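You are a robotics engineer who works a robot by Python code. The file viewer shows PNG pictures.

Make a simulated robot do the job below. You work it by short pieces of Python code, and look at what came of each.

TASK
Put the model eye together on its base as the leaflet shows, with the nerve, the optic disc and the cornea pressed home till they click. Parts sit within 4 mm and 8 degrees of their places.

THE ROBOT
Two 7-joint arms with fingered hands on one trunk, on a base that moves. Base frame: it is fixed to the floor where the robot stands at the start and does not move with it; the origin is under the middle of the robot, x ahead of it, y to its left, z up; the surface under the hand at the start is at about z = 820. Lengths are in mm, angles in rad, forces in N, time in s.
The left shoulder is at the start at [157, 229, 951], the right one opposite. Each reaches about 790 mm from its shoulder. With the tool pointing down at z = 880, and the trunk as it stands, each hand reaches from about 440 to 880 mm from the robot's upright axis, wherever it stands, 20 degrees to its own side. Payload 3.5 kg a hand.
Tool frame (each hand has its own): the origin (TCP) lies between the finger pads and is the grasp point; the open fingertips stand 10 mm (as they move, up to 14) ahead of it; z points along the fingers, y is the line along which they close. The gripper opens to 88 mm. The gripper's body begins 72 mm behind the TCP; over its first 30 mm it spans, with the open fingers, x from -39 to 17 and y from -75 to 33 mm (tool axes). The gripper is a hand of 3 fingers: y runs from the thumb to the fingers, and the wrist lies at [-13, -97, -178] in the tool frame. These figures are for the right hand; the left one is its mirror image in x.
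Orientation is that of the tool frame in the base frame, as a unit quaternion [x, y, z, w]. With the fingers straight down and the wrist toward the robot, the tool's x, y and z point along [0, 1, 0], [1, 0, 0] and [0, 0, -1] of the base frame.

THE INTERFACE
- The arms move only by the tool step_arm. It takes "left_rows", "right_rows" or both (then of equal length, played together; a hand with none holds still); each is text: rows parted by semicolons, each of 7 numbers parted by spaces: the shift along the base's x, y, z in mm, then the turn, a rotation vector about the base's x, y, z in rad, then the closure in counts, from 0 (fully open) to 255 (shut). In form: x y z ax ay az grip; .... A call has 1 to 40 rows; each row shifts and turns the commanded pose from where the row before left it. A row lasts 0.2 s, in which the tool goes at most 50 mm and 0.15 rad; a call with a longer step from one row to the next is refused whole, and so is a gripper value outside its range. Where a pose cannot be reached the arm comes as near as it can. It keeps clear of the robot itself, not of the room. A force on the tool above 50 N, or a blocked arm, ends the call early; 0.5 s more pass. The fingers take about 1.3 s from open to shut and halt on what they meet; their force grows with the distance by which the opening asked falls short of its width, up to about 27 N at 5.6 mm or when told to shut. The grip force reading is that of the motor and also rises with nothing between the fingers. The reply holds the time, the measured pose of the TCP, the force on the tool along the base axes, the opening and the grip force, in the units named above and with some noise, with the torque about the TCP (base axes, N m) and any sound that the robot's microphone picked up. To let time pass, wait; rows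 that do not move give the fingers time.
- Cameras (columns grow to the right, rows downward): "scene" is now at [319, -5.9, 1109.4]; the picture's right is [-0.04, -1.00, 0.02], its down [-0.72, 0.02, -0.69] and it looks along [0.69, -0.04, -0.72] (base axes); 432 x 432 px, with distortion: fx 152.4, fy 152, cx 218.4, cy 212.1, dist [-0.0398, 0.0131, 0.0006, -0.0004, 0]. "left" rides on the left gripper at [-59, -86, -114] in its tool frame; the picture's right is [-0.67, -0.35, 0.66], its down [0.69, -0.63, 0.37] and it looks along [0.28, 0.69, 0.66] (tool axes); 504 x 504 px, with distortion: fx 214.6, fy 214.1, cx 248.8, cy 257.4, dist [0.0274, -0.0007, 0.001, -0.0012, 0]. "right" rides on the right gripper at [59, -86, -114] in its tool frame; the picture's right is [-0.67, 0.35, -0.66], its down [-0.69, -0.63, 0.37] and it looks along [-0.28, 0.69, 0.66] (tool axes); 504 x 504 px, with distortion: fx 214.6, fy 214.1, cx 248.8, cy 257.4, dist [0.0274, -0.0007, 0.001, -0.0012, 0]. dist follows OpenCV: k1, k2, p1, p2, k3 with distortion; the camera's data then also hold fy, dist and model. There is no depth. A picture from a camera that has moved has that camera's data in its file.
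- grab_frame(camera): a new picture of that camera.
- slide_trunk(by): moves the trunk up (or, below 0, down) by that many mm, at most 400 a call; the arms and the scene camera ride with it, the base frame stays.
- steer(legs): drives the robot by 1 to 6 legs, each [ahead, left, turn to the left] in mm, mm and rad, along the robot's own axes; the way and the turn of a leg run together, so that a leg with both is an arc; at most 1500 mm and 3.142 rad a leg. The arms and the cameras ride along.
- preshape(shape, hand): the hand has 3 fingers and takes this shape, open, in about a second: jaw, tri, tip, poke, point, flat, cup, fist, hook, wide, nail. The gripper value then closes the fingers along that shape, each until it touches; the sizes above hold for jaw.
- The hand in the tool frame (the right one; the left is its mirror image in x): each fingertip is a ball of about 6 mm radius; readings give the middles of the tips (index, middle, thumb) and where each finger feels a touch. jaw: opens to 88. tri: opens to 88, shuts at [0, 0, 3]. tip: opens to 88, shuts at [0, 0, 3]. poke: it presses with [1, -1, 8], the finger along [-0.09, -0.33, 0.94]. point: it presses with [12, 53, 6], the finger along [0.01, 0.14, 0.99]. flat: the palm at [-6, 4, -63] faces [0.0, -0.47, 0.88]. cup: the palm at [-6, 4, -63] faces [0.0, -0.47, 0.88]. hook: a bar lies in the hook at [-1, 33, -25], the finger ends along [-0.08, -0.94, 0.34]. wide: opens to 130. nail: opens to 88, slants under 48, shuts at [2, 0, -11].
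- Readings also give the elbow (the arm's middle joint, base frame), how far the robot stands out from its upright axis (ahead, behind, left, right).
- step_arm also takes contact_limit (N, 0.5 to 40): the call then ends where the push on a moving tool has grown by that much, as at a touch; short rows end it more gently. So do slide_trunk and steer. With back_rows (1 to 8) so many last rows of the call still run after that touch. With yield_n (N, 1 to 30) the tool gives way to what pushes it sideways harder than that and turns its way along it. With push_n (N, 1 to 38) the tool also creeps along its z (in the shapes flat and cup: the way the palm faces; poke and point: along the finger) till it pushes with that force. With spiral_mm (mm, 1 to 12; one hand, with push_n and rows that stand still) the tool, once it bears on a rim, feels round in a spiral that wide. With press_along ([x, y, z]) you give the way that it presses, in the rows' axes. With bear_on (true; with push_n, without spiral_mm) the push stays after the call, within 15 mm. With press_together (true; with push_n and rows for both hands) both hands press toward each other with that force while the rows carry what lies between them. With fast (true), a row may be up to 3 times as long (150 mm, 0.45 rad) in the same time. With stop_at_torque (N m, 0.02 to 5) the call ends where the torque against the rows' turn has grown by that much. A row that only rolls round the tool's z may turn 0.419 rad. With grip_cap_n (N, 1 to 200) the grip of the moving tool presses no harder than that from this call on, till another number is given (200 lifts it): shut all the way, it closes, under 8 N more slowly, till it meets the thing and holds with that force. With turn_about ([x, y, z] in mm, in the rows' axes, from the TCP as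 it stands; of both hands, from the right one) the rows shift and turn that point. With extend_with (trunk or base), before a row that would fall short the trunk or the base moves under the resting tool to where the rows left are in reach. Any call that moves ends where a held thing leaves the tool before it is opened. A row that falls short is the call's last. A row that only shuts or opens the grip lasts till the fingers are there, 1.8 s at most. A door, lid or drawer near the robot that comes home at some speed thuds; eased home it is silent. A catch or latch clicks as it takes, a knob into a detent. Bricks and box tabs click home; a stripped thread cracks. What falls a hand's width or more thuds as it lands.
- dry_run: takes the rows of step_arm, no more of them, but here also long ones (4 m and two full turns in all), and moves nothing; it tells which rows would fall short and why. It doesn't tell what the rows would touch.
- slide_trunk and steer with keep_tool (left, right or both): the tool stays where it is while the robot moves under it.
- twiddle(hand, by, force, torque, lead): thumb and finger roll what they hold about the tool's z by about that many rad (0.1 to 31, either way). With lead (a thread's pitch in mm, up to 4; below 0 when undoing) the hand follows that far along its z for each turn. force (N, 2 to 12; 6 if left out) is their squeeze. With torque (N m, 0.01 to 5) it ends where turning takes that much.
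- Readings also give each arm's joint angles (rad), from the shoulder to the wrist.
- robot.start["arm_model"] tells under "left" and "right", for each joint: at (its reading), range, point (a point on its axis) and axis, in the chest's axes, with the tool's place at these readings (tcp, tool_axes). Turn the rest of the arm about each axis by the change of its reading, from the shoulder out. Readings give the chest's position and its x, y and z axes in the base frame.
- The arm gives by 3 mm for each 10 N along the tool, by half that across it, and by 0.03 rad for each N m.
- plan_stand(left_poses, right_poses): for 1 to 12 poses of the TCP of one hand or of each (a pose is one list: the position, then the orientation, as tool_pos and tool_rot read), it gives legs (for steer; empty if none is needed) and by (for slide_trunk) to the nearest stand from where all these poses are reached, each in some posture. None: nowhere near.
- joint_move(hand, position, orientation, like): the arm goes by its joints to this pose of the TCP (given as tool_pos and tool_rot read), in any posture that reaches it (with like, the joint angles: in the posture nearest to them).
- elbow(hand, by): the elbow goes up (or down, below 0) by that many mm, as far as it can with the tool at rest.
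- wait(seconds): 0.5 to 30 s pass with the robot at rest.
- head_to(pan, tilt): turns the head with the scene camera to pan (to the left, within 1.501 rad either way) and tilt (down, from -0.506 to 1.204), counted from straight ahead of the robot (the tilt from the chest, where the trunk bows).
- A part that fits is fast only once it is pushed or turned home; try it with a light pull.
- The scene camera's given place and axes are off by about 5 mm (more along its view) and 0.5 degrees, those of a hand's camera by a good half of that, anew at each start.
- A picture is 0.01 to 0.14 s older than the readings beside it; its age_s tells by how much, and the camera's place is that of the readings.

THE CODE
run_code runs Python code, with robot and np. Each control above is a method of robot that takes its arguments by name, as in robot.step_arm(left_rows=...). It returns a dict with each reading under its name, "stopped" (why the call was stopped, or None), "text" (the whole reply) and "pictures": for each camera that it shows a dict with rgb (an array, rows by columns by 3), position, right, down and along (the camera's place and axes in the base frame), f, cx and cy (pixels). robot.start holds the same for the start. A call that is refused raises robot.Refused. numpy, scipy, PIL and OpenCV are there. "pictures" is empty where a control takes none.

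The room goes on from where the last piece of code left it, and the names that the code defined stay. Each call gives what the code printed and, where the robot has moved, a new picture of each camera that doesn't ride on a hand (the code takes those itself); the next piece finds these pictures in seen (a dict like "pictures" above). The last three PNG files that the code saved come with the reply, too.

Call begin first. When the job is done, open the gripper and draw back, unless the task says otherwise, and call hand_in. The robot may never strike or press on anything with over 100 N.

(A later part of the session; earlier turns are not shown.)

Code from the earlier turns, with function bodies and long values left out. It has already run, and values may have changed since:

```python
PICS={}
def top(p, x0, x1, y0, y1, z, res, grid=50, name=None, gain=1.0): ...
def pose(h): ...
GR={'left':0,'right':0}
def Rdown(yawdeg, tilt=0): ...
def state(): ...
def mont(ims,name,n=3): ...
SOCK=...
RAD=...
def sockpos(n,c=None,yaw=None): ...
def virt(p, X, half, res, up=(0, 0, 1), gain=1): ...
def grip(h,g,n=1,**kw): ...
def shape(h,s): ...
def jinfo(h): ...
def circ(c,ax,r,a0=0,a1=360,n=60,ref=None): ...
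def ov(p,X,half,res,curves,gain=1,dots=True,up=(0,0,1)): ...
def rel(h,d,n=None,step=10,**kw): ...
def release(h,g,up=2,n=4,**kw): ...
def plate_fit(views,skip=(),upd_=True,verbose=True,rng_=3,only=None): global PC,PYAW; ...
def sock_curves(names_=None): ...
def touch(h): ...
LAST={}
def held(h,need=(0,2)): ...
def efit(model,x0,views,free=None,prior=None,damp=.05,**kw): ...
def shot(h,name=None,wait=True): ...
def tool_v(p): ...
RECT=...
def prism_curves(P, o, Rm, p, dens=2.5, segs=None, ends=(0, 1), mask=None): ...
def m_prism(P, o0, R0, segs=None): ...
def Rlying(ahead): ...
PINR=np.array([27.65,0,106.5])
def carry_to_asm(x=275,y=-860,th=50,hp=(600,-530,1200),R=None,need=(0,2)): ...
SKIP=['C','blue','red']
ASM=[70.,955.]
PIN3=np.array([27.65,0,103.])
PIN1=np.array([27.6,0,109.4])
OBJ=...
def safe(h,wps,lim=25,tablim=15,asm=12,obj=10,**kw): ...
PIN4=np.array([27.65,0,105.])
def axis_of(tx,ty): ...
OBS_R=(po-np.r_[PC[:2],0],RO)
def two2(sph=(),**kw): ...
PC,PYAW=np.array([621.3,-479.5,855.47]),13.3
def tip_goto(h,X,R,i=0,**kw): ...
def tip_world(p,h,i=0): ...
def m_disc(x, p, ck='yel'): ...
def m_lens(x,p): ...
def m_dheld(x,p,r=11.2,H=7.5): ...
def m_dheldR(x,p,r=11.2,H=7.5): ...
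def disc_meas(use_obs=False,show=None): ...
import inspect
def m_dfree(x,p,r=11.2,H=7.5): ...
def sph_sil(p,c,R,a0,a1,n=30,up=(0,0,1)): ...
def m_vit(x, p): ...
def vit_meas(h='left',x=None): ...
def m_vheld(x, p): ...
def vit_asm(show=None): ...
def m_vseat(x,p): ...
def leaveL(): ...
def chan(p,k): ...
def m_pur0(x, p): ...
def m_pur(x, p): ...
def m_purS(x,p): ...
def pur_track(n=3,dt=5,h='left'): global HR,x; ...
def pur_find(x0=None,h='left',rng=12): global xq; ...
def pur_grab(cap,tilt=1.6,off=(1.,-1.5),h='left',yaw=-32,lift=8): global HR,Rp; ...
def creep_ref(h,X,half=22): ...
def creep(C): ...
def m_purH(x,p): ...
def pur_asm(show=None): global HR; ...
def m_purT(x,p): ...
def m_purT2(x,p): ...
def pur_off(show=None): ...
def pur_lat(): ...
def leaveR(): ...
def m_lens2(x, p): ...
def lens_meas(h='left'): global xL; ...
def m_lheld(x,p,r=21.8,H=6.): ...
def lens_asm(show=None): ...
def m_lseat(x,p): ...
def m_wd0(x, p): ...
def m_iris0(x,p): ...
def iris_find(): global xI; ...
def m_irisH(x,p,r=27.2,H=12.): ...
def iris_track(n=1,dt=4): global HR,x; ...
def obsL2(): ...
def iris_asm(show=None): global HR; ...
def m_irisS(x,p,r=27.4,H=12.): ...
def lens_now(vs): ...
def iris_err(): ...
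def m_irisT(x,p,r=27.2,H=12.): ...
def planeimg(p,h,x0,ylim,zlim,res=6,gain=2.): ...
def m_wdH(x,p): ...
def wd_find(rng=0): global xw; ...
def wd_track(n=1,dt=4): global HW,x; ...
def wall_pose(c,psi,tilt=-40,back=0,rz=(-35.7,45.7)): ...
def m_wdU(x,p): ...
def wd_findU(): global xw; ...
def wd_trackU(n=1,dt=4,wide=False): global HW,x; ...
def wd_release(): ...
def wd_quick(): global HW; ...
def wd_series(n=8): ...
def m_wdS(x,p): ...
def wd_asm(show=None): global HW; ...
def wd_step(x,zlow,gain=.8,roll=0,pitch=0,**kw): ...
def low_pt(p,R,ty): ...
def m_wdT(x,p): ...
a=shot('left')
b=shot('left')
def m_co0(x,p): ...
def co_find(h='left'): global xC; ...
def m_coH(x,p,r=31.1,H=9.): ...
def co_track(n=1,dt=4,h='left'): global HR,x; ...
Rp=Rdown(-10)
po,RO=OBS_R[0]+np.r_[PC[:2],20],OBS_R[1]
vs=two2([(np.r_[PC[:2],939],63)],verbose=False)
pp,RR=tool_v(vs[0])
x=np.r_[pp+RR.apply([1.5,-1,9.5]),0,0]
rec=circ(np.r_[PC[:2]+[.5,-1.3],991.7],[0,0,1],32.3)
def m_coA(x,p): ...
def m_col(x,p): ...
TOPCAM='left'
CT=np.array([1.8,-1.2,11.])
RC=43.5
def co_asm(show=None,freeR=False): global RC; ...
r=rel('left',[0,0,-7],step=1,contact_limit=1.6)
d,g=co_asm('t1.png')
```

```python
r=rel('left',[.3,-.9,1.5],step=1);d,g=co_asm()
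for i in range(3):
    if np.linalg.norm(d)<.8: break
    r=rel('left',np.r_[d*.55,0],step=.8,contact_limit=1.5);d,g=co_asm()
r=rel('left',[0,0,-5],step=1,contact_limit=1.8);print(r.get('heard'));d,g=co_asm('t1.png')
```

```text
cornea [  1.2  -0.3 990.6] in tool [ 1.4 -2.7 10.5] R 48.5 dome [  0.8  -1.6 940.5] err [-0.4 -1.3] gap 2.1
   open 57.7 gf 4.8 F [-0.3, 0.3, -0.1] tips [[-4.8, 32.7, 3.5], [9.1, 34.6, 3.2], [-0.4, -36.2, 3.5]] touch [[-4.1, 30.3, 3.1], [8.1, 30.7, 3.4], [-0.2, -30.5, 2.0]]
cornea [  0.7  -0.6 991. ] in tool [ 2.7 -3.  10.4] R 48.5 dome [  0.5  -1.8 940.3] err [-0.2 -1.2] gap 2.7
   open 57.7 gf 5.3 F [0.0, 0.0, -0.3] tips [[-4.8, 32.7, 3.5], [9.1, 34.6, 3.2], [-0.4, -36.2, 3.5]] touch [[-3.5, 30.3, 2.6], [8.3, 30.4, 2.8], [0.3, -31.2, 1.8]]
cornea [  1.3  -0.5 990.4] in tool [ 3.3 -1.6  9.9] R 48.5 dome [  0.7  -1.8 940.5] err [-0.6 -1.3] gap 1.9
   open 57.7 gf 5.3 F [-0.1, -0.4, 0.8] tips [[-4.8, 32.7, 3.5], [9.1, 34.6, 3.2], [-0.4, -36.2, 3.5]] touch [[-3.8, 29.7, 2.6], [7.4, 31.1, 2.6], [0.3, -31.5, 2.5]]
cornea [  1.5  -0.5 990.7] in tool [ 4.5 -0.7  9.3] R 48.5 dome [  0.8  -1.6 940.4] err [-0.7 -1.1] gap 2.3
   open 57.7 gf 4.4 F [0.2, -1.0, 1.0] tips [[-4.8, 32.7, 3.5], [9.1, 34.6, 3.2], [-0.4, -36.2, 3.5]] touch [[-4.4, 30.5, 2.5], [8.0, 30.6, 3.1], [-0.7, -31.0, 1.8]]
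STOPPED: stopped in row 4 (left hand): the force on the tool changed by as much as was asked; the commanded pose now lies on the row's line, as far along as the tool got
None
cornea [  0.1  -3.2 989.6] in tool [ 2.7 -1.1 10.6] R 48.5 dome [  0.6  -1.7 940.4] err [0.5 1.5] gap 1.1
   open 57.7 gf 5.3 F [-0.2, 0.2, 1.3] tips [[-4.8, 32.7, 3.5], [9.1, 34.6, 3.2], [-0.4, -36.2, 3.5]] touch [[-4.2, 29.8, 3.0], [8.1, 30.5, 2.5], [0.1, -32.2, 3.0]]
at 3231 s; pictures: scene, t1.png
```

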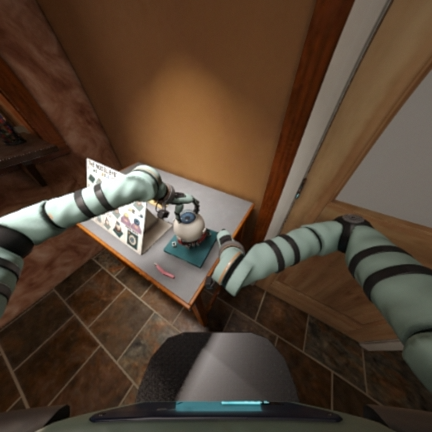

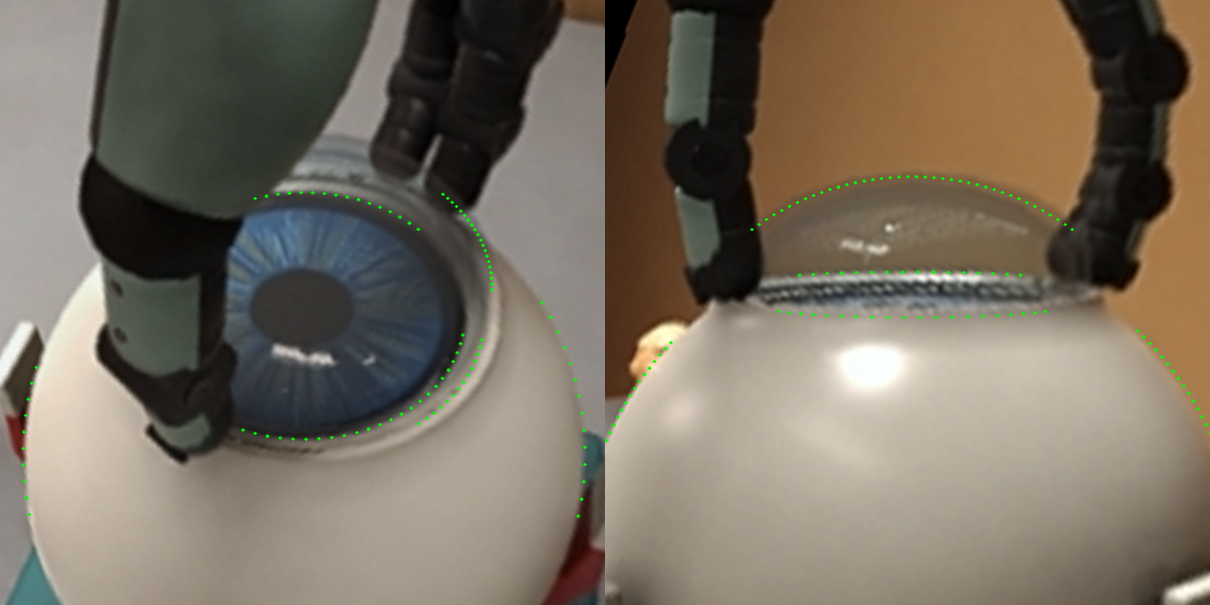

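```python
r=rel('left',[.2,.7,.5],step=.8)
GR['left']=95;r=release('left',45,up=2,n=5);print(r.get('heard'));state();touch('left')
rel('left',[0,0,38],step=5,contact_limit=3);touch('left')
def co_seat(show='t1.png'):
    vs=two2([(np.r_[PC[:2],939],63)],verbose=False);x0=np.r_[PC[:2]+[.6,-1.7],989,0,0,RC]
    x=efit(m_coA,x0,vs,free=[0,1,2],wins=(4,2,1.5),gmin=1,verbose=False);xc=efit(m_col,np.r_[PC[:2]+[.5,-1.3],940],vs,wins=(4,2,1.5),gmin=1.5,verbose=False)
    print('cornea',(x[:3]-np.r_[PC[:2],0]).round(1),'dome',(xc-np.r_[PC[:2],0]).round(1),'gap',(x[2]-xc[2]-48).round(1))
    if show: mont([ov(p,np.r_[PC[:2],995],45,7,[c[0] for c in m_coA(x,p)],gain=1.) for p in vs],show,2)
    return x,xc,vs
x,xc,vs=co_seat()
```

```text
None
   open 72.3 gf 0.1 F [0.6, -1.0, 0.5] tips [[-4.9, 43.1, 3.0], [8.7, 42.1, 3.2], [-0.5, -42.8, 2.4]] touch None
   open 72.3 gf 0.1 F [0.2, -0.1, -0.4] tips [[-4.9, 43.1, 3.0], [8.7, 42.1, 3.2], [-0.5, -42.8, 2.4]] touch None
cornea [  1.2  -1.5 987.5] dome [ -0.2  -2.6 940. ] gap -0.5
at 3237 s; pictures: scene, t1.png
```

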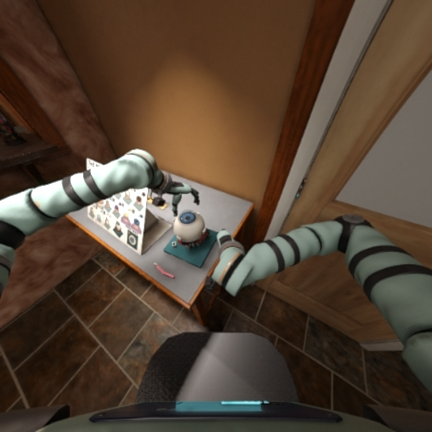

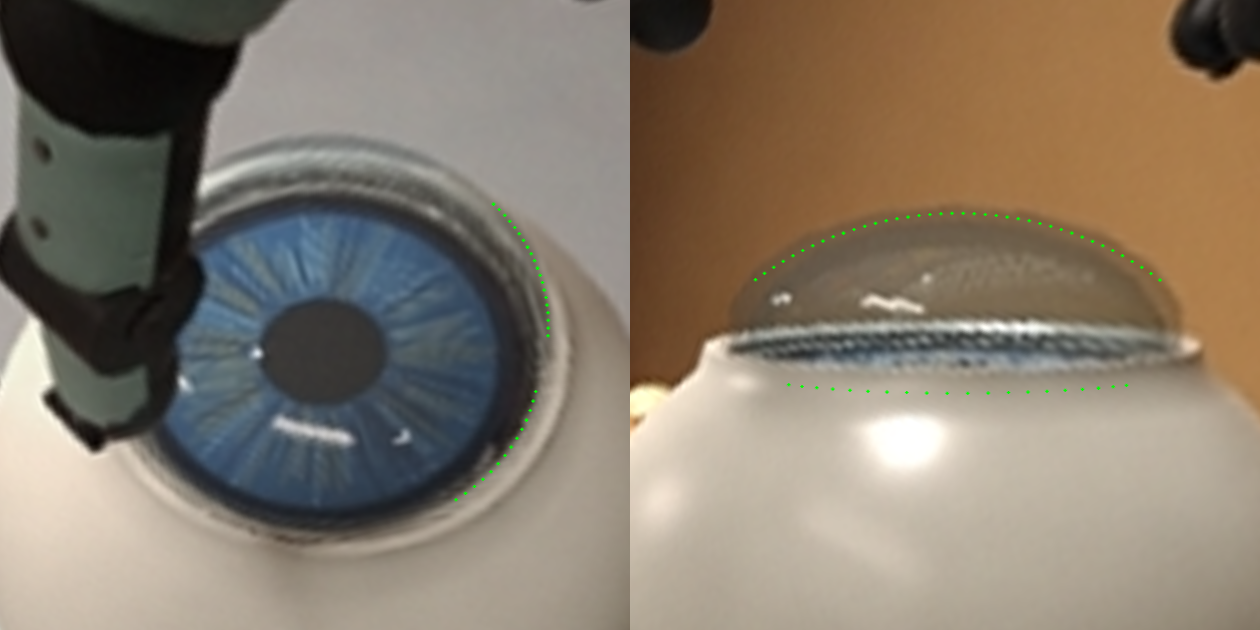

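```python
rel('left',[0,0,25],step=8);shape('left','poke');Rk=Rdown(-10,-8);APX=np.r_[PC[:2]+[.7,-1.7],1010]
co=Rk.apply([-1.5,2.5,0]);co[2]=0
tip_goto('left',APX+[0,0,22]-co,Rk,step=8)
vs=two2([(np.r_[PC[:2],939],63)],verbose=False);tw=tip_world(vs[0],'left');print((tw-APX).round(1))
r=rel('left',np.r_[(APX-co-tw)[:2]*.8,-11],step=3,contact_limit=2)
vs=two2([(np.r_[PC[:2],939],63)],verbose=False);tw=tip_world(vs[0],'left');print((tw-APX).round(1))
r=rel('left',np.r_[(APX-co-tw)[:2]*.6,-8],step=1,contact_limit=2);state();touch('left');print(r.get('heard'))
vs=two2([(np.r_[PC[:2],939],63)],verbose=False);t=LAST.get('left_touch');pp,RR=tool_v(vs[0])
if t and t[0]: print('contact',(pp+RR.apply(t[0])-APX).round(1))
mont([virt(p,np.r_[PC[:2],1005],45,7,gain=1.)[0] for p in vs],'t1.png',2)
```

```text
[-1.5 -0.7 22.8]
[-2.4  4.  12.3]
STOPPED: stopped in row 8 (left hand): the force on the tool changed by as much as was asked; the commanded pose now lies on the row's line, as far along as the tool got
  >> {'heard': 'snap'}
   open 0.0 gf 0.1 F [0.3, 0.3, 0.7] tips [[-1.9, 0.7, 1.3], [7.8, -2.5, -40.2], [-4.9, -3.2, -34.2]] touch None
snap
at 3246 s; pictures: scene, t1.png
```

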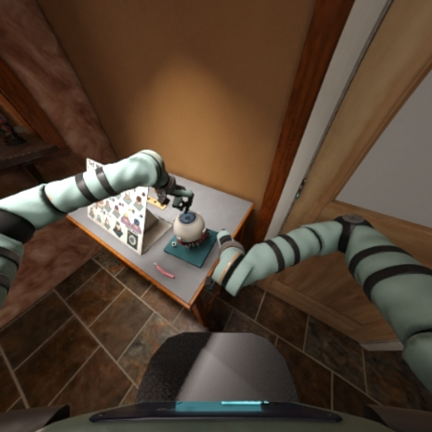

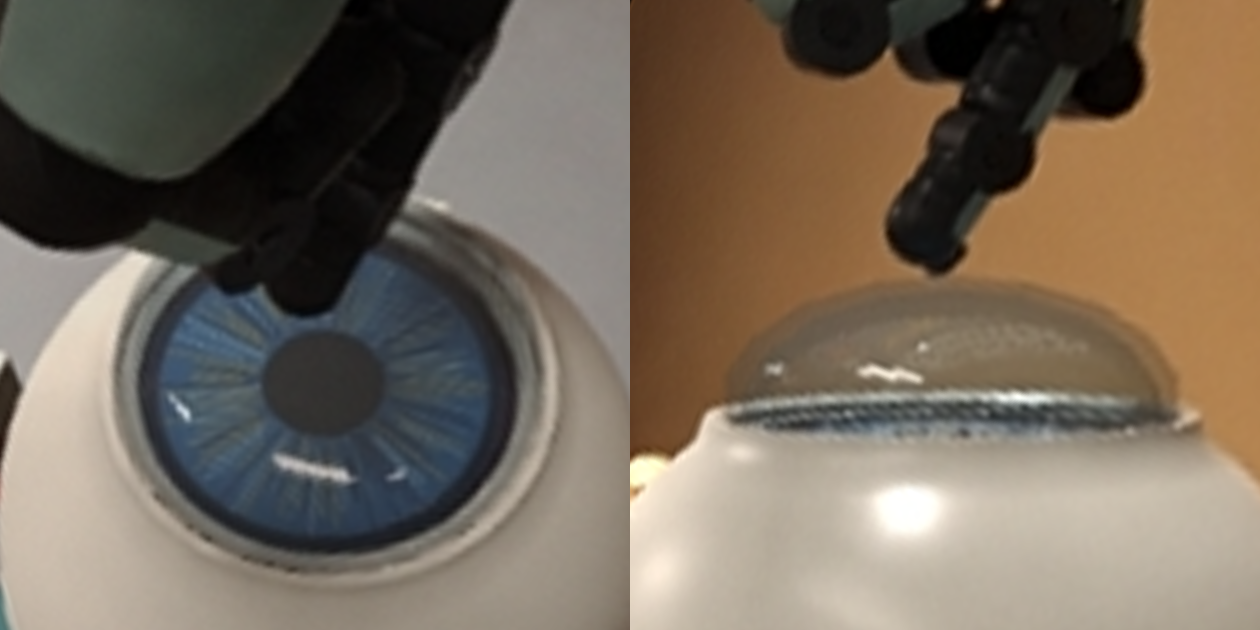

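```python
r=rel('left',[0,0,-6],step=1,contact_limit=5);print(r.get('heard'));state();touch('left')
rel('left',[0,0,15],step=4);rel('left',[0,0,30],step=10);x,xc,vs=co_seat();ASM[1]=1011.
print(RECT)
```

```text
STOPPED: stopped in row 5 (left hand): the force on the tool changed by as much as was asked; the commanded pose now lies on the row's line, as far along as the tool got
None
   open 0.0 gf 0.0 F [0.1, 0.2, 1.9] tips [[-1.9, 0.7, 1.3], [7.8, -2.5, -40.2], [-4.9, -3.2, -34.2]] touch [[-3.9, 2.1, 8.8], None, None]
cornea [  0.6   0.2 987.5] dome [  0.3  -1.8 940. ] gap -0.5
{'inn': array([[  0. ,  -3.9],
       [ 19. ,  -3.9],
       [ 35.5,  -1.6],
       [ 61.2,  15.1],
       [ 81.1,  23.7],
       [ 99.1,  25.6],
       [113. ,  25.6]]), 'out': array([[  0. ,   3.9],
       [ 19. ,   3.9],
       [ 33.5,   9.1],
       [ 57.8,  25.7],
       [ 80.7,  32.8],
       [ 99.1,  29.7],
       [113. ,  29.7]]), 'w': 16.0}
at 3251 s; pictures: scene, t1.png
```

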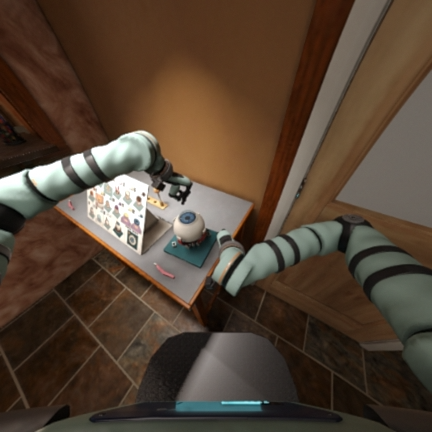

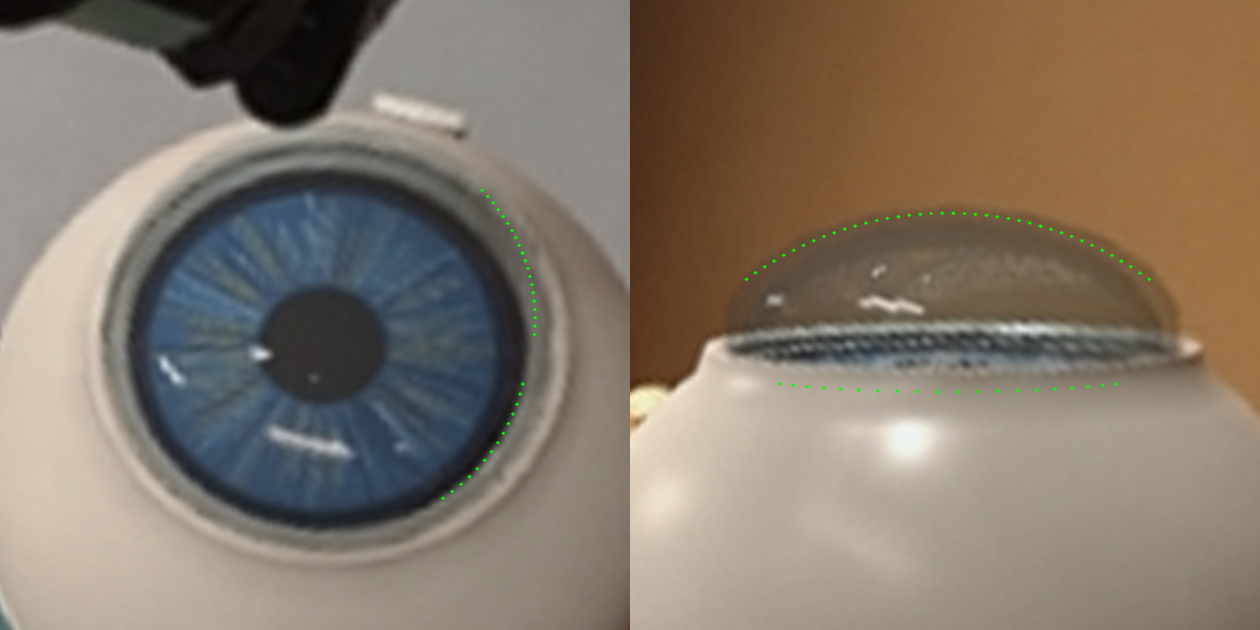

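```python
print(SOCK,RAD,SKIP,PINR,PIN1,PIN3,PIN4)
for n in SOCK: print(n,sockpos(n).round(1),np.degrees(np.arctan2(*(sockpos(n)-PC)[1::-1])).round())
import linecache
hits=[i for i in range(1,260) if any('mus_insert(' in l or 'pinch_tendon(' in l or 'swing_up(' in l for l in linecache.getlines('code%d'%i))];print(hits)
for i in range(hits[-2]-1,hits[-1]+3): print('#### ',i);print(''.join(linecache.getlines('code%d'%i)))
```

```text
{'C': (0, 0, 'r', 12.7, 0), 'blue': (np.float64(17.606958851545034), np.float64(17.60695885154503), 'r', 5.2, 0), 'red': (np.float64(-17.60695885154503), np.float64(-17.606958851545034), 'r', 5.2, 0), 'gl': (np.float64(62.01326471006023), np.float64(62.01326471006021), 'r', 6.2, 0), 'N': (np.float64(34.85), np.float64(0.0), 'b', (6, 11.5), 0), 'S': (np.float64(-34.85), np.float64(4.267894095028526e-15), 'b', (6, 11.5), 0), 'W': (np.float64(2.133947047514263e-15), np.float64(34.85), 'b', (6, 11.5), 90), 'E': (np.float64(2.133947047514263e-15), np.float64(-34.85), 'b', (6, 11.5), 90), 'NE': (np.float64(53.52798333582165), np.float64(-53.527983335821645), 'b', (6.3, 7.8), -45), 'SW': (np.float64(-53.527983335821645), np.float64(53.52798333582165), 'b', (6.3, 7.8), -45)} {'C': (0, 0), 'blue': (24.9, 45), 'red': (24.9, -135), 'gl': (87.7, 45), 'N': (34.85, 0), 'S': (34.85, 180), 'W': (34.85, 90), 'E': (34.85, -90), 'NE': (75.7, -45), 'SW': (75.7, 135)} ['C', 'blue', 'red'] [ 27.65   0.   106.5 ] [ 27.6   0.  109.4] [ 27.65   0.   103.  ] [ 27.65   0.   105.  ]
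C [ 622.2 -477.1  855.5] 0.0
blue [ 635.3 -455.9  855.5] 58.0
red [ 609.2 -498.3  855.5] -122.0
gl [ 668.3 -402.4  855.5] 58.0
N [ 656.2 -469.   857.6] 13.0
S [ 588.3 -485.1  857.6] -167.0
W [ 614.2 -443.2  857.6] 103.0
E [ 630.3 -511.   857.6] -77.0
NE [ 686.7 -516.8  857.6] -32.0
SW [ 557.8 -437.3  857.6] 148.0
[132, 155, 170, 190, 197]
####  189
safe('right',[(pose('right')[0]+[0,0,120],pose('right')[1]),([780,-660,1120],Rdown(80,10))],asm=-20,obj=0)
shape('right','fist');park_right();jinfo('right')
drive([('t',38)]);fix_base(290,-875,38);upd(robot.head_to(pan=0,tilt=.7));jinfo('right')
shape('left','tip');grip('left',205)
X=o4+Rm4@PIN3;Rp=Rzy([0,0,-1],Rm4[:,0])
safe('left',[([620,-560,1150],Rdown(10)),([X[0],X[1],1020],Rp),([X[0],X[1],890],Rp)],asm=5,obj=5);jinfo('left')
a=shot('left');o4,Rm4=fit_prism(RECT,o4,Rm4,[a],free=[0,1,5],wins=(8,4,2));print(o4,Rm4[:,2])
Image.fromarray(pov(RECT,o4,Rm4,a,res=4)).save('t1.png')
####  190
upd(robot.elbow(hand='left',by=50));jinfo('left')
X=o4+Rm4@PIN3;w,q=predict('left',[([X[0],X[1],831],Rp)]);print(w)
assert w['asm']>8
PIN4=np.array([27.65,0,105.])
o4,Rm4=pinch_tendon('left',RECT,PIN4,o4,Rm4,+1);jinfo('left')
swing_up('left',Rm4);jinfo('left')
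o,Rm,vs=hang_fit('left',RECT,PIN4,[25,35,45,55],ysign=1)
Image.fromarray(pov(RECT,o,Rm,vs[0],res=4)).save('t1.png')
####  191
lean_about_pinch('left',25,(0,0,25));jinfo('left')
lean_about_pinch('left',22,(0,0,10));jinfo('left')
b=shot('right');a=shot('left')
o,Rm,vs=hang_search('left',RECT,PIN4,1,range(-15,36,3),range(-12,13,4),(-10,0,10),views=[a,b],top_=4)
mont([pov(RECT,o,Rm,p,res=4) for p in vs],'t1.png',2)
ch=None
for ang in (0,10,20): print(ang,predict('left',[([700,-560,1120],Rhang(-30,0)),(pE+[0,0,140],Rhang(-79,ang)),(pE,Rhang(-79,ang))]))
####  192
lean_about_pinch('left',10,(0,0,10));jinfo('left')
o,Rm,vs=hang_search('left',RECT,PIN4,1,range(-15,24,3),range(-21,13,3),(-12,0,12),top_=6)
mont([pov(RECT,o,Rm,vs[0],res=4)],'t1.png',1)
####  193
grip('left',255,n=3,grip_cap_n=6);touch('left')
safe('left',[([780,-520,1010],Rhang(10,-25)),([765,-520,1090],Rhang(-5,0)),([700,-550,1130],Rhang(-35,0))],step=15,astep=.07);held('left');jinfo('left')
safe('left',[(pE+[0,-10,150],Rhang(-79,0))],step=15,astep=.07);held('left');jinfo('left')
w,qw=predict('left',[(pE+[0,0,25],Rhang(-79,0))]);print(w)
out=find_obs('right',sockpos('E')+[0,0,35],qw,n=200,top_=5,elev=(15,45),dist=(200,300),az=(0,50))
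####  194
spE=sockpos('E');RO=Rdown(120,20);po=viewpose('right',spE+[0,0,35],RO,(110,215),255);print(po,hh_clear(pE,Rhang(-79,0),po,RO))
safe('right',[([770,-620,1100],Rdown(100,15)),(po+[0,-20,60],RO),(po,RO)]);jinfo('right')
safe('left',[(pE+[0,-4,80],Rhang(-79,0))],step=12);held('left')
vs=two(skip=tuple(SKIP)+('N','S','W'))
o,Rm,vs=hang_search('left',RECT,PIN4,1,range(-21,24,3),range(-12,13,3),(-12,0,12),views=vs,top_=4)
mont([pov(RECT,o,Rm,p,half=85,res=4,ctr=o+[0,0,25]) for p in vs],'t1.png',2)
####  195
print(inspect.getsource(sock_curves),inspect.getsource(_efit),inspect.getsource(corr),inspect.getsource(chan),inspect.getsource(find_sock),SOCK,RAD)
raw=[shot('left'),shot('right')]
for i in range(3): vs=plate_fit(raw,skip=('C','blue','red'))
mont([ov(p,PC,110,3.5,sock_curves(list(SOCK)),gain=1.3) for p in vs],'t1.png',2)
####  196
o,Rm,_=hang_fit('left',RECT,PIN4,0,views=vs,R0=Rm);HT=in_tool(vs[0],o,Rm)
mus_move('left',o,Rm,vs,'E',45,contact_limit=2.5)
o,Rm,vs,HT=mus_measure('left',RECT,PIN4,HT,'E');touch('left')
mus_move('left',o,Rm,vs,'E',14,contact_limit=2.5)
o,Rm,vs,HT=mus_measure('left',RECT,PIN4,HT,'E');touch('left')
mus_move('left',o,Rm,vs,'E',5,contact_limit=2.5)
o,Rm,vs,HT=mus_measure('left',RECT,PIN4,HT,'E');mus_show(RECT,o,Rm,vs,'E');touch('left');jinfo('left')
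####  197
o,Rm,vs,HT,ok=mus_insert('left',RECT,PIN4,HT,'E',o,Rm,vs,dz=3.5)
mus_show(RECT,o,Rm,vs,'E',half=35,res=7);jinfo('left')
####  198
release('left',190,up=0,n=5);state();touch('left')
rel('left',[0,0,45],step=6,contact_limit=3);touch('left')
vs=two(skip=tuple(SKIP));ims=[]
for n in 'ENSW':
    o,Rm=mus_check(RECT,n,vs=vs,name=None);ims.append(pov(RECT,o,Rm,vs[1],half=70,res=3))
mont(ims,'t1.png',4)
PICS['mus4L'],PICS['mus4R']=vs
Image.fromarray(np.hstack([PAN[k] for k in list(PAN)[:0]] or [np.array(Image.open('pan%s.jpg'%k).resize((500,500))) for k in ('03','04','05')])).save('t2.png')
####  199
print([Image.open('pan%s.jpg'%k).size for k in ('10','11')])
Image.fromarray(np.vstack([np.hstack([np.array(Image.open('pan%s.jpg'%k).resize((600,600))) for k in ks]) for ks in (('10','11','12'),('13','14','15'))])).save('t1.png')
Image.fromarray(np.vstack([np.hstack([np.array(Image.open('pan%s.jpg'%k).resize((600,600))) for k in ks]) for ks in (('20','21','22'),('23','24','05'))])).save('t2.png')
at 3251 s; pictures: none, as the robot has not moved
```

```python
safe('left',[(pose('left')[0]+[-20,-10,20],Rdown(-5,0)),([500,-500,1080],Rdown(0,0))],asm=5);shape('left','tip');grip('left',205,n=3)
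safe('left',[([470,-480,960],Rdown(5,0)),([490,-470,900],Rdown(15,-8))],step=20);jinfo('left');a=shot('left')
safe('left',[([470,-470,890],Rdown(60,0))],step=20);jinfo('left');b=shot('left');PICS['pk1'],PICS['pk2']=a,b;print(a['position'],b['position'])
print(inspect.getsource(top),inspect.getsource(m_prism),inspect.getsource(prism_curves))
mont([top(p,430,500,-545,-405,830,6) for p in (a,b)],'t1.png',1)
```

```text
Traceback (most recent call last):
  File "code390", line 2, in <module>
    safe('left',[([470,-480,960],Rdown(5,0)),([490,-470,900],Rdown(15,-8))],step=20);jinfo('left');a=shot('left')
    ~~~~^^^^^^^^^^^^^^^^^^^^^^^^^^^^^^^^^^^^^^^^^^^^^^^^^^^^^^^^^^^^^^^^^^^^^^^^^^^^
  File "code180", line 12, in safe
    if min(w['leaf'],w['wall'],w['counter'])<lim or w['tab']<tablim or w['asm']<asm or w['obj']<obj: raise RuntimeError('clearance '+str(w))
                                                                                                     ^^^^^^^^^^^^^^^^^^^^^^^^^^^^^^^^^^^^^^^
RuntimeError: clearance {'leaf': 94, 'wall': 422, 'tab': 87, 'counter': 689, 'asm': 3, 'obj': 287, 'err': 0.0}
at 3256 s; pictures: scene
```

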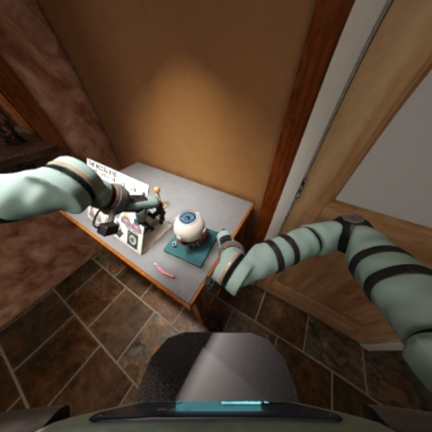

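```python
safe('left',[([465,-480,980],Rdown(5,0)),([468,-470,890],Rdown(10,0))],step=20);jinfo('left');a=shot('left')
safe('left',[([455,-470,890],Rdown(60,0))],step=20);jinfo('left');b=shot('left');PICS['pk1'],PICS['pk2']=a,b;print(a['position'],b['position'])
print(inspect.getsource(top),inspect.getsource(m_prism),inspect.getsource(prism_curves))
mont([top(p,430,500,-545,-405,830,8) for p in (a,b)],'t1.png',1)
```

```text
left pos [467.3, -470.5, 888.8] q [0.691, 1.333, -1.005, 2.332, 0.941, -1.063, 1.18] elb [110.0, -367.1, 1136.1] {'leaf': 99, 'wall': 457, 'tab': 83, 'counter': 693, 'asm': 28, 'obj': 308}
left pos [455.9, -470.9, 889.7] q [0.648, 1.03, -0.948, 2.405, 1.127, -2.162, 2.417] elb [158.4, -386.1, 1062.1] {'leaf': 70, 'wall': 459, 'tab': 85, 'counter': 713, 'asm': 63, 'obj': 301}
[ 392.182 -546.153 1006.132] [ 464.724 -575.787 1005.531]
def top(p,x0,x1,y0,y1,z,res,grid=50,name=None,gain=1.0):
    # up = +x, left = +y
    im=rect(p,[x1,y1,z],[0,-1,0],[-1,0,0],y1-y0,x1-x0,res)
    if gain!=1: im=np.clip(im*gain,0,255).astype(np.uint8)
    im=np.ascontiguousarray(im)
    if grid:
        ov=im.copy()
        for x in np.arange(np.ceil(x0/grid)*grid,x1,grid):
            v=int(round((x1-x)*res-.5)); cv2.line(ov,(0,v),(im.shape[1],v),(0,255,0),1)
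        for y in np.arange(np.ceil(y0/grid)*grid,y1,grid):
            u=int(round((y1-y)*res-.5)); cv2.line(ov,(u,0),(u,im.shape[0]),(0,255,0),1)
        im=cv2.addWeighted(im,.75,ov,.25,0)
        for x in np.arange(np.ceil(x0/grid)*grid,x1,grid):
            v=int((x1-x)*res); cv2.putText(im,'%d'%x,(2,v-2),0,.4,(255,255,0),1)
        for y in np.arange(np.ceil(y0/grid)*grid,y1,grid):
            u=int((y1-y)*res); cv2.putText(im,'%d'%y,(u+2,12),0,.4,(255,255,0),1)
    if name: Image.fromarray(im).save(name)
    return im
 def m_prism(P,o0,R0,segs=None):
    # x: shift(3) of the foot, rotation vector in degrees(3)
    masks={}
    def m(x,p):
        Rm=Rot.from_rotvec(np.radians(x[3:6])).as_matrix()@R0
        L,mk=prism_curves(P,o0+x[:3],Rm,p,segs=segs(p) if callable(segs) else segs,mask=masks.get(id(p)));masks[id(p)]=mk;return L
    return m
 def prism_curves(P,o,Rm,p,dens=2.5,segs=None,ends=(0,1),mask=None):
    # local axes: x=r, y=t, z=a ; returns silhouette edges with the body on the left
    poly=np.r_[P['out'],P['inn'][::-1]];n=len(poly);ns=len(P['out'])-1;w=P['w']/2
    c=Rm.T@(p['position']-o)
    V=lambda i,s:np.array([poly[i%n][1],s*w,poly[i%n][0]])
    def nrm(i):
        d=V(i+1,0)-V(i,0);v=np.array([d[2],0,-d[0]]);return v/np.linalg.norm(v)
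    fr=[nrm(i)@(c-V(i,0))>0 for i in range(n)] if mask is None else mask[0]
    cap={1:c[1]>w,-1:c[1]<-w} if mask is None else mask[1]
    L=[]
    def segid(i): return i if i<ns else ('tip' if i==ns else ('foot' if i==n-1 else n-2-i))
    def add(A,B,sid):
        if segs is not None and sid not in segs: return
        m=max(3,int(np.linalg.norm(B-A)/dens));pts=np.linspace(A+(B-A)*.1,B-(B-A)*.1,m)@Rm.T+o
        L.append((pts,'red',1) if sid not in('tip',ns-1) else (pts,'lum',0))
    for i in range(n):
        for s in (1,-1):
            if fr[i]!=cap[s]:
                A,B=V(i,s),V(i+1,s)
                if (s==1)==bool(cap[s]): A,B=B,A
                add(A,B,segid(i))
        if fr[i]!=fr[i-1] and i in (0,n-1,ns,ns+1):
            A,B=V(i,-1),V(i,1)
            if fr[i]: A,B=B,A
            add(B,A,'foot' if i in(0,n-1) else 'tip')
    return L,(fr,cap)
at 3261 s; pictures: scene, t1.png
```

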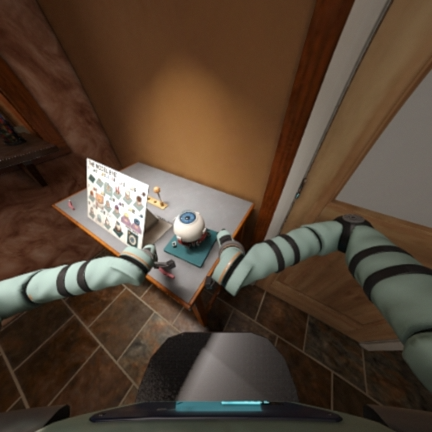

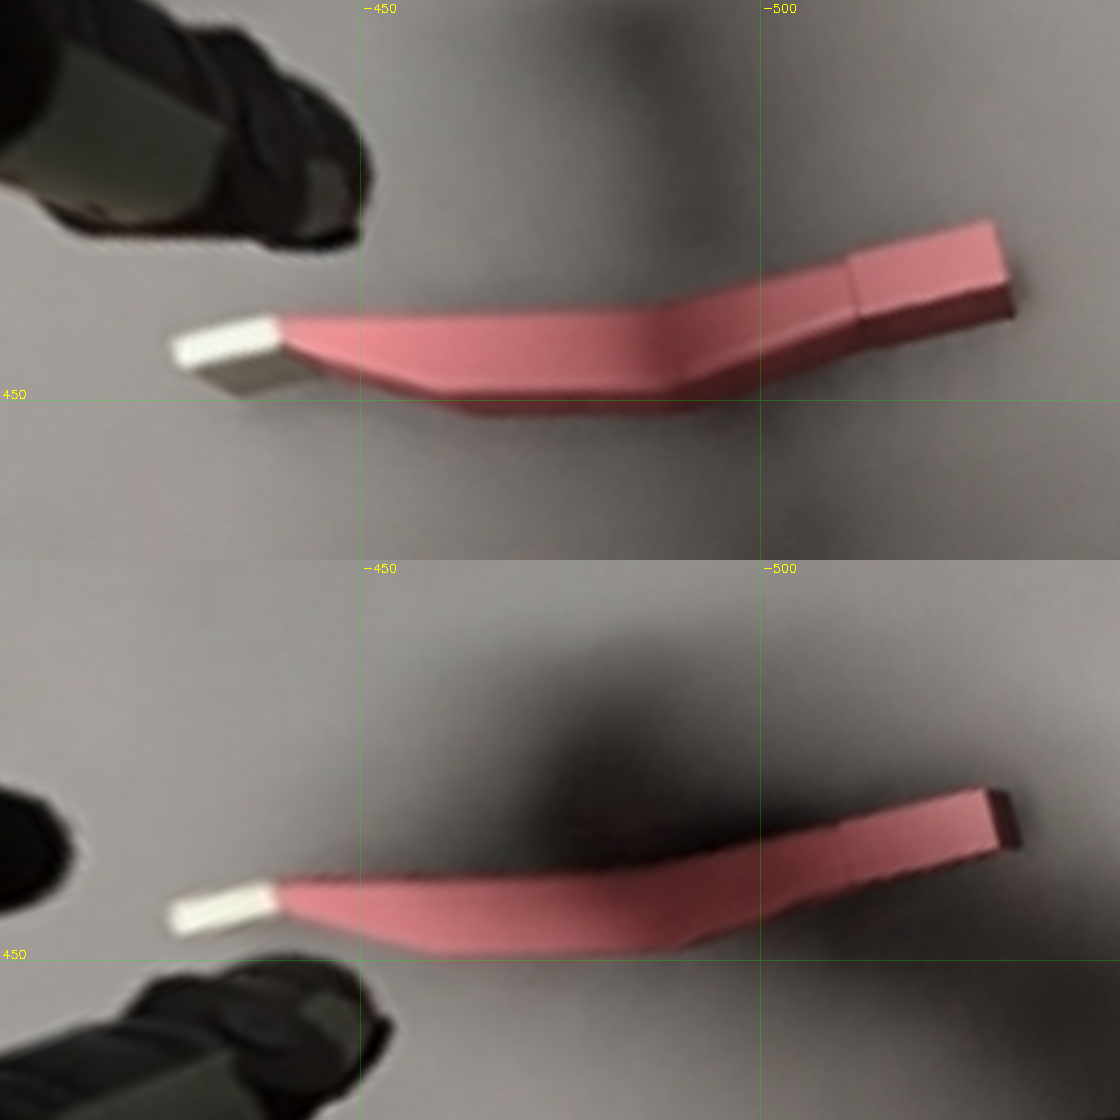

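```python
def mkOBL(v): return {'inn':np.array([[0,-v[0]],[18.7,-v[0]],[44.1,v[1]],[69.7,v[2]],[v[7],v[3]],[v[8],v[3]]]),'out':np.array([[0,v[0]],[18.7,v[0]],[44.9,v[4]],[72.7,v[5]],[v[7],v[6]],[v[8],v[6]]]),'w':v[9]}
v0=np.array([3.9,-3.7,-9.7,-14.9,6.65,-.5,-11.3,89.8,103,10.8]);masks={}
def m_obl(x,p):
    P=mkOBL(x[5:]);Rm=Rlying(x[2]);o=np.r_[x[:2]+(x[3:5] if p is b else 0),820.2+x[14]/2]
    L,mk=prism_curves(P,o,Rm,p,dens=100 if False else 2.5,mask=masks.get(id(p)));masks[id(p)]=mk
    return [(np.linspace(c[0][0],c[0][-1],8),c[1],c[2]) for c in L]
x=efit(m_obl,np.r_[468.75,-529.9,104.6,0,0,v0],[a,b],wins=(3,2,1.5),gmin=3,damp=.15);OBL=mkOBL(x[5:]);print(x[5:].round(2))
oP,RmP=np.r_[x[:2],820.2+x[14]/2],Rlying(x[2])
def pov2(P,o,Rm,p,half=62,res=5,gain=1.2): return ov(p,o+Rm@np.array([-4,0,52]),half,res,prism_curves(P,o,Rm,p)[0],gain=gain)
mont([pov2(OBL,oP,RmP,a),pov2(OBL,oP+np.r_[x[3:5],0],RmP,b)],'t1.png',2)
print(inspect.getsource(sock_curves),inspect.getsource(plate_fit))
```

```text
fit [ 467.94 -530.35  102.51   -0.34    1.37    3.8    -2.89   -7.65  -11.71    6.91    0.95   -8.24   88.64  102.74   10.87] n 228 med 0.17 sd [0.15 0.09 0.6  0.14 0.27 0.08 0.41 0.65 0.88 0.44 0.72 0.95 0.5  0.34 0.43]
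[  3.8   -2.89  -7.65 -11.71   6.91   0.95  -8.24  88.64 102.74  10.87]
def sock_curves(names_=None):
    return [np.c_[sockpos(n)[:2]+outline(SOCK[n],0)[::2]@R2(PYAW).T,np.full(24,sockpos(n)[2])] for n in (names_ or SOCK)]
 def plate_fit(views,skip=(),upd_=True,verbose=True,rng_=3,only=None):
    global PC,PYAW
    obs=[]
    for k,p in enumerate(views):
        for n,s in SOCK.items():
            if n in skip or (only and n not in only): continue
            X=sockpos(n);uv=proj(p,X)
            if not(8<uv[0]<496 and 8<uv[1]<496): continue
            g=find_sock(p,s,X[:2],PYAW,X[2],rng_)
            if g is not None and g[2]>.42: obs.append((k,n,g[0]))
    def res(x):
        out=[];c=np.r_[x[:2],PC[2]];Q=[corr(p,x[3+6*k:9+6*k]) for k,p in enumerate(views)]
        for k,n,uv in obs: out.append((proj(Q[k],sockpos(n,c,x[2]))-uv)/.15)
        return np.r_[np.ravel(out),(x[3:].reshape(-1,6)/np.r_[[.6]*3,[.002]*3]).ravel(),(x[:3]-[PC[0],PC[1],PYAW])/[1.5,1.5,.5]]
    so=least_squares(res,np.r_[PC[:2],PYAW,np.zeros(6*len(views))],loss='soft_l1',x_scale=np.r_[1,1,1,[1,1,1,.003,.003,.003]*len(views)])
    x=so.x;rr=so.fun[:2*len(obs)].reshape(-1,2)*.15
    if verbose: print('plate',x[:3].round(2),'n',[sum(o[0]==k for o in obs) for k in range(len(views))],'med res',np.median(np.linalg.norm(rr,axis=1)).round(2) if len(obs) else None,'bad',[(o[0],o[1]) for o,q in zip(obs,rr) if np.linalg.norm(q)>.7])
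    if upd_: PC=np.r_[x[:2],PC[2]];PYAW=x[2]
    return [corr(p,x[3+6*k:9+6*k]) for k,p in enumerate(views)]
at 3261 s; pictures: t1.png
```

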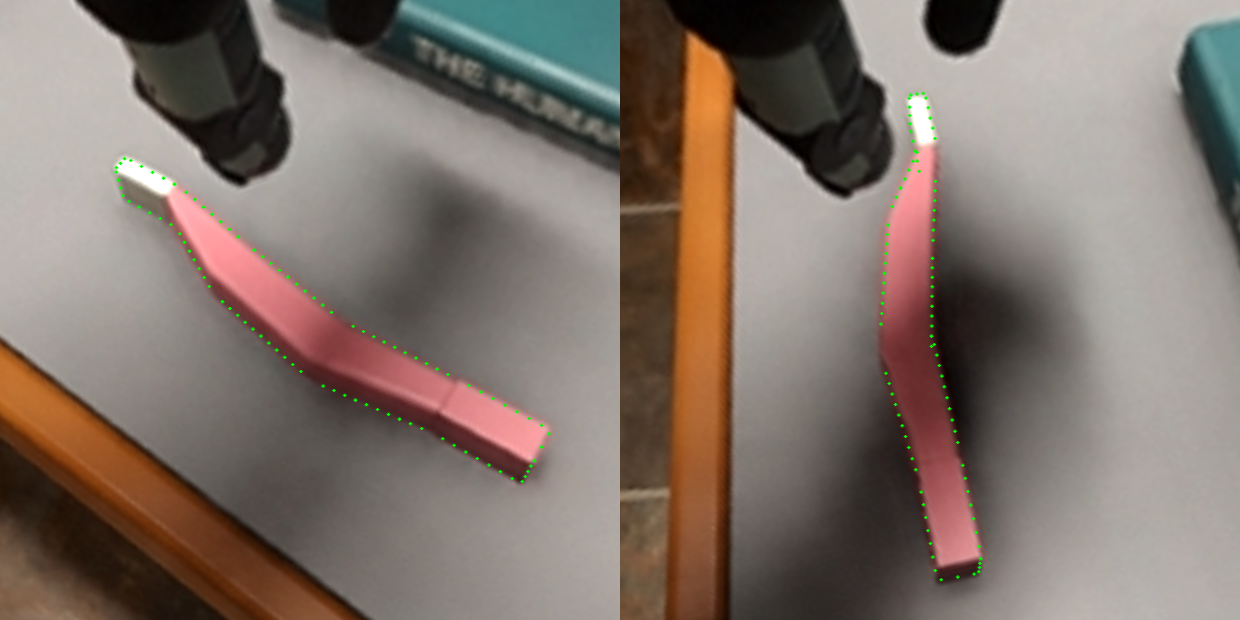

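```python
import inspect, time
import linecache
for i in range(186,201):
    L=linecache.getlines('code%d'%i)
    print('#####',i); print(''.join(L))
```

```text
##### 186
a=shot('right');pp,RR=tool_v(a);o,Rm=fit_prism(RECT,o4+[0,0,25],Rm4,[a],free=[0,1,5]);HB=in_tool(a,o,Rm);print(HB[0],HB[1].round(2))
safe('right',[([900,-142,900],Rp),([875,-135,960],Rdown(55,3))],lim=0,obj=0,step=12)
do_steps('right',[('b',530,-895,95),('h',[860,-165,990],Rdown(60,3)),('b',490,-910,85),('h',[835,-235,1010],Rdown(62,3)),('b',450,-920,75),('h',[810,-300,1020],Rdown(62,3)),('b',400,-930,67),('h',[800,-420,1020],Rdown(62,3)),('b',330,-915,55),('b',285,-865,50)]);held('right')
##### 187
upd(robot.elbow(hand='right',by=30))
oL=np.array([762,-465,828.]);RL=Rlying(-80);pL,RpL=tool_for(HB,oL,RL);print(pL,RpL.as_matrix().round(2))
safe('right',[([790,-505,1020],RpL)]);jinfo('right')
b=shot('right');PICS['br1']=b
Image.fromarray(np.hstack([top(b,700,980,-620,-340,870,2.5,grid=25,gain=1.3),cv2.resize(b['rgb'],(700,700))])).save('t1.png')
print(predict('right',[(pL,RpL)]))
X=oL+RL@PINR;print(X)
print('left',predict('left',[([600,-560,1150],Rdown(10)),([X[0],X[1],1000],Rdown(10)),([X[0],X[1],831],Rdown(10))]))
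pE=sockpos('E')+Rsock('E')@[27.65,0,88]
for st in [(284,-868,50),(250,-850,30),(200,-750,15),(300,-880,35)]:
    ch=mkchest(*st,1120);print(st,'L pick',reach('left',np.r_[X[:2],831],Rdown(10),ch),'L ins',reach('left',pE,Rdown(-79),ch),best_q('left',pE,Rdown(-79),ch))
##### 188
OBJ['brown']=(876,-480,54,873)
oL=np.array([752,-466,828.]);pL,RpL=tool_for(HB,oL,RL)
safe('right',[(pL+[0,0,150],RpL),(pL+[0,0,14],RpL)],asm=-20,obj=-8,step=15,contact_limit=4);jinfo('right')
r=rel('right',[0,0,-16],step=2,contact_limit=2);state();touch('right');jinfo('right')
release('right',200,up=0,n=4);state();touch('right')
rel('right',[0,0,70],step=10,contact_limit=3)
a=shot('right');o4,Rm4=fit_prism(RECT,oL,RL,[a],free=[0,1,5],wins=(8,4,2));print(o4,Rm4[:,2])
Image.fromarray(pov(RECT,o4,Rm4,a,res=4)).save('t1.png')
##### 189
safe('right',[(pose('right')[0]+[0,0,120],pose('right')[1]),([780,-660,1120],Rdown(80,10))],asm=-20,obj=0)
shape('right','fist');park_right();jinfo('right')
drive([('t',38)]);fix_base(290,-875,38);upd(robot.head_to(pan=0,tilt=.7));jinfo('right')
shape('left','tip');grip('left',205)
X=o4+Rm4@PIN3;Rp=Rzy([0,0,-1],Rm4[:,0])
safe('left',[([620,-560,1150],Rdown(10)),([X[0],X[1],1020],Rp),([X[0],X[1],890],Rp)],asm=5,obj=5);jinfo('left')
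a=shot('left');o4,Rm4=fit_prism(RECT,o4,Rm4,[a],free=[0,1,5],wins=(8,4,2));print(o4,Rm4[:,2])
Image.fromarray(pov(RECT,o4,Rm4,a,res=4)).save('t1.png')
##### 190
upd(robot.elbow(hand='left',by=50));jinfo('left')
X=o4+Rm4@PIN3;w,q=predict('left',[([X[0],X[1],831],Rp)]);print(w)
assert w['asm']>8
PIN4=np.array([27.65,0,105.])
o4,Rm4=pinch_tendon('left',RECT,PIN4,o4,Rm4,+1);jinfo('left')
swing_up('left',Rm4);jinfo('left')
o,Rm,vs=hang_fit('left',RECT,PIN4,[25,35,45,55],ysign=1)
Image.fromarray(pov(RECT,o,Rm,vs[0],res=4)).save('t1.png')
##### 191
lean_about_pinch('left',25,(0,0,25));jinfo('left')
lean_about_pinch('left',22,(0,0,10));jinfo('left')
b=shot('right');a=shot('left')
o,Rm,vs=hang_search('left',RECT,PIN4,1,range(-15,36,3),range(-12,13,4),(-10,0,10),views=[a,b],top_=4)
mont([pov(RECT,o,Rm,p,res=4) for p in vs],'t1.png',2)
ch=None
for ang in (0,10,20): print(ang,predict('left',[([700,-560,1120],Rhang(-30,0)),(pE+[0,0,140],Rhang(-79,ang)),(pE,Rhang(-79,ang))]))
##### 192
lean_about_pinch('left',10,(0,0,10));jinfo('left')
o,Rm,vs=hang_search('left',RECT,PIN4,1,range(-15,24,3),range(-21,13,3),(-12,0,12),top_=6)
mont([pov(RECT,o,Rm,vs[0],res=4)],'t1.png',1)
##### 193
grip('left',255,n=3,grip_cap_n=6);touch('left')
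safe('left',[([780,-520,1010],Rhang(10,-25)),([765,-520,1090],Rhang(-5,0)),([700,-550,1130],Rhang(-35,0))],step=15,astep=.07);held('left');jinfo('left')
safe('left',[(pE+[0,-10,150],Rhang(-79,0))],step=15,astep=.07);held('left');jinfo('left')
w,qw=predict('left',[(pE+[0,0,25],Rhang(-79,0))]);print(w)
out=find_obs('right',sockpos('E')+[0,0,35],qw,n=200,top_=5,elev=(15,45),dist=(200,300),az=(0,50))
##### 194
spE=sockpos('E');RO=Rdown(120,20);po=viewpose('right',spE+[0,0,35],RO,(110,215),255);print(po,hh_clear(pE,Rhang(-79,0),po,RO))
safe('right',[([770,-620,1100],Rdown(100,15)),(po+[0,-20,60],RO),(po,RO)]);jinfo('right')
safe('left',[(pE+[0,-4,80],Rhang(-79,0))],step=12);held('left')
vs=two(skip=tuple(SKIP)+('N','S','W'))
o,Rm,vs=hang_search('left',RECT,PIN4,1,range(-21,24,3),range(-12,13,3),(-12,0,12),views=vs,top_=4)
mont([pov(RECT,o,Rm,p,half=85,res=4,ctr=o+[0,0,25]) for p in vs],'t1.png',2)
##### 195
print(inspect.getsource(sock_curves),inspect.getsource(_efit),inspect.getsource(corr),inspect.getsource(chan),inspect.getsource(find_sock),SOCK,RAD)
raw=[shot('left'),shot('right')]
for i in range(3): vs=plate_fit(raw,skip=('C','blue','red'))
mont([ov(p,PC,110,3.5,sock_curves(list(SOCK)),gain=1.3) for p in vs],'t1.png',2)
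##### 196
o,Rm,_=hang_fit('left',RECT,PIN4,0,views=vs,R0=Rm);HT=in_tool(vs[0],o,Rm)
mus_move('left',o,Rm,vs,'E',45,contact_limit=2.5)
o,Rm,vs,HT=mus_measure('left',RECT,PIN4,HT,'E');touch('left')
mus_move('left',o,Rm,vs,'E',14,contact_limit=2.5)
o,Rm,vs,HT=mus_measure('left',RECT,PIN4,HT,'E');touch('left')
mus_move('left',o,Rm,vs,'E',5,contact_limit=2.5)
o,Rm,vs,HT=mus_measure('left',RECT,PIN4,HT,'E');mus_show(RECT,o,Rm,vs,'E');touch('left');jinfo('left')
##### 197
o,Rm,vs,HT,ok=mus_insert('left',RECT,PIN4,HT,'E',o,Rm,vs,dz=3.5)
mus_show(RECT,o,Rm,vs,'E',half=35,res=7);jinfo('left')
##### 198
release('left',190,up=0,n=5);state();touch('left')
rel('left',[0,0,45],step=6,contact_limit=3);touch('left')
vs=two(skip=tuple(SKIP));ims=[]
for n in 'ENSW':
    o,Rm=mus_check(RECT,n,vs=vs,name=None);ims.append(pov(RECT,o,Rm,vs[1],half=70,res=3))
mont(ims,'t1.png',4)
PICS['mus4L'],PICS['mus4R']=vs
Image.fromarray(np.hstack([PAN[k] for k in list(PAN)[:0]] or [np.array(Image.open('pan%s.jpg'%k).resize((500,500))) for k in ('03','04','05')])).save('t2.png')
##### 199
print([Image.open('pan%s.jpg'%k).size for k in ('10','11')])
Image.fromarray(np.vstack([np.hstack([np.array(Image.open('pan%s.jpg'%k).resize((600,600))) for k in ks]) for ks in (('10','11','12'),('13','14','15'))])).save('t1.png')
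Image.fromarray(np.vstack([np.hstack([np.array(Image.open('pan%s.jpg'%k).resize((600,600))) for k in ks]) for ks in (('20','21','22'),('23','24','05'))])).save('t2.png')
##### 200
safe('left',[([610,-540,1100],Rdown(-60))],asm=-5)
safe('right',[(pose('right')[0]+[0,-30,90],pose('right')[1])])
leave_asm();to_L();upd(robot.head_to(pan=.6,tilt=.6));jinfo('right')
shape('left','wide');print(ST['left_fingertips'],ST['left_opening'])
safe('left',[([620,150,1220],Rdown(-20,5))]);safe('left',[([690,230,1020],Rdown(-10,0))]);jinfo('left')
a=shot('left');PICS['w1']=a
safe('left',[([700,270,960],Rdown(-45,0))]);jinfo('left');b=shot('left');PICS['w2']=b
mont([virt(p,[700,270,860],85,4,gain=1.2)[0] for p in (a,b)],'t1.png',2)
at 3261 s; pictures: none, as the robot has not moved
```

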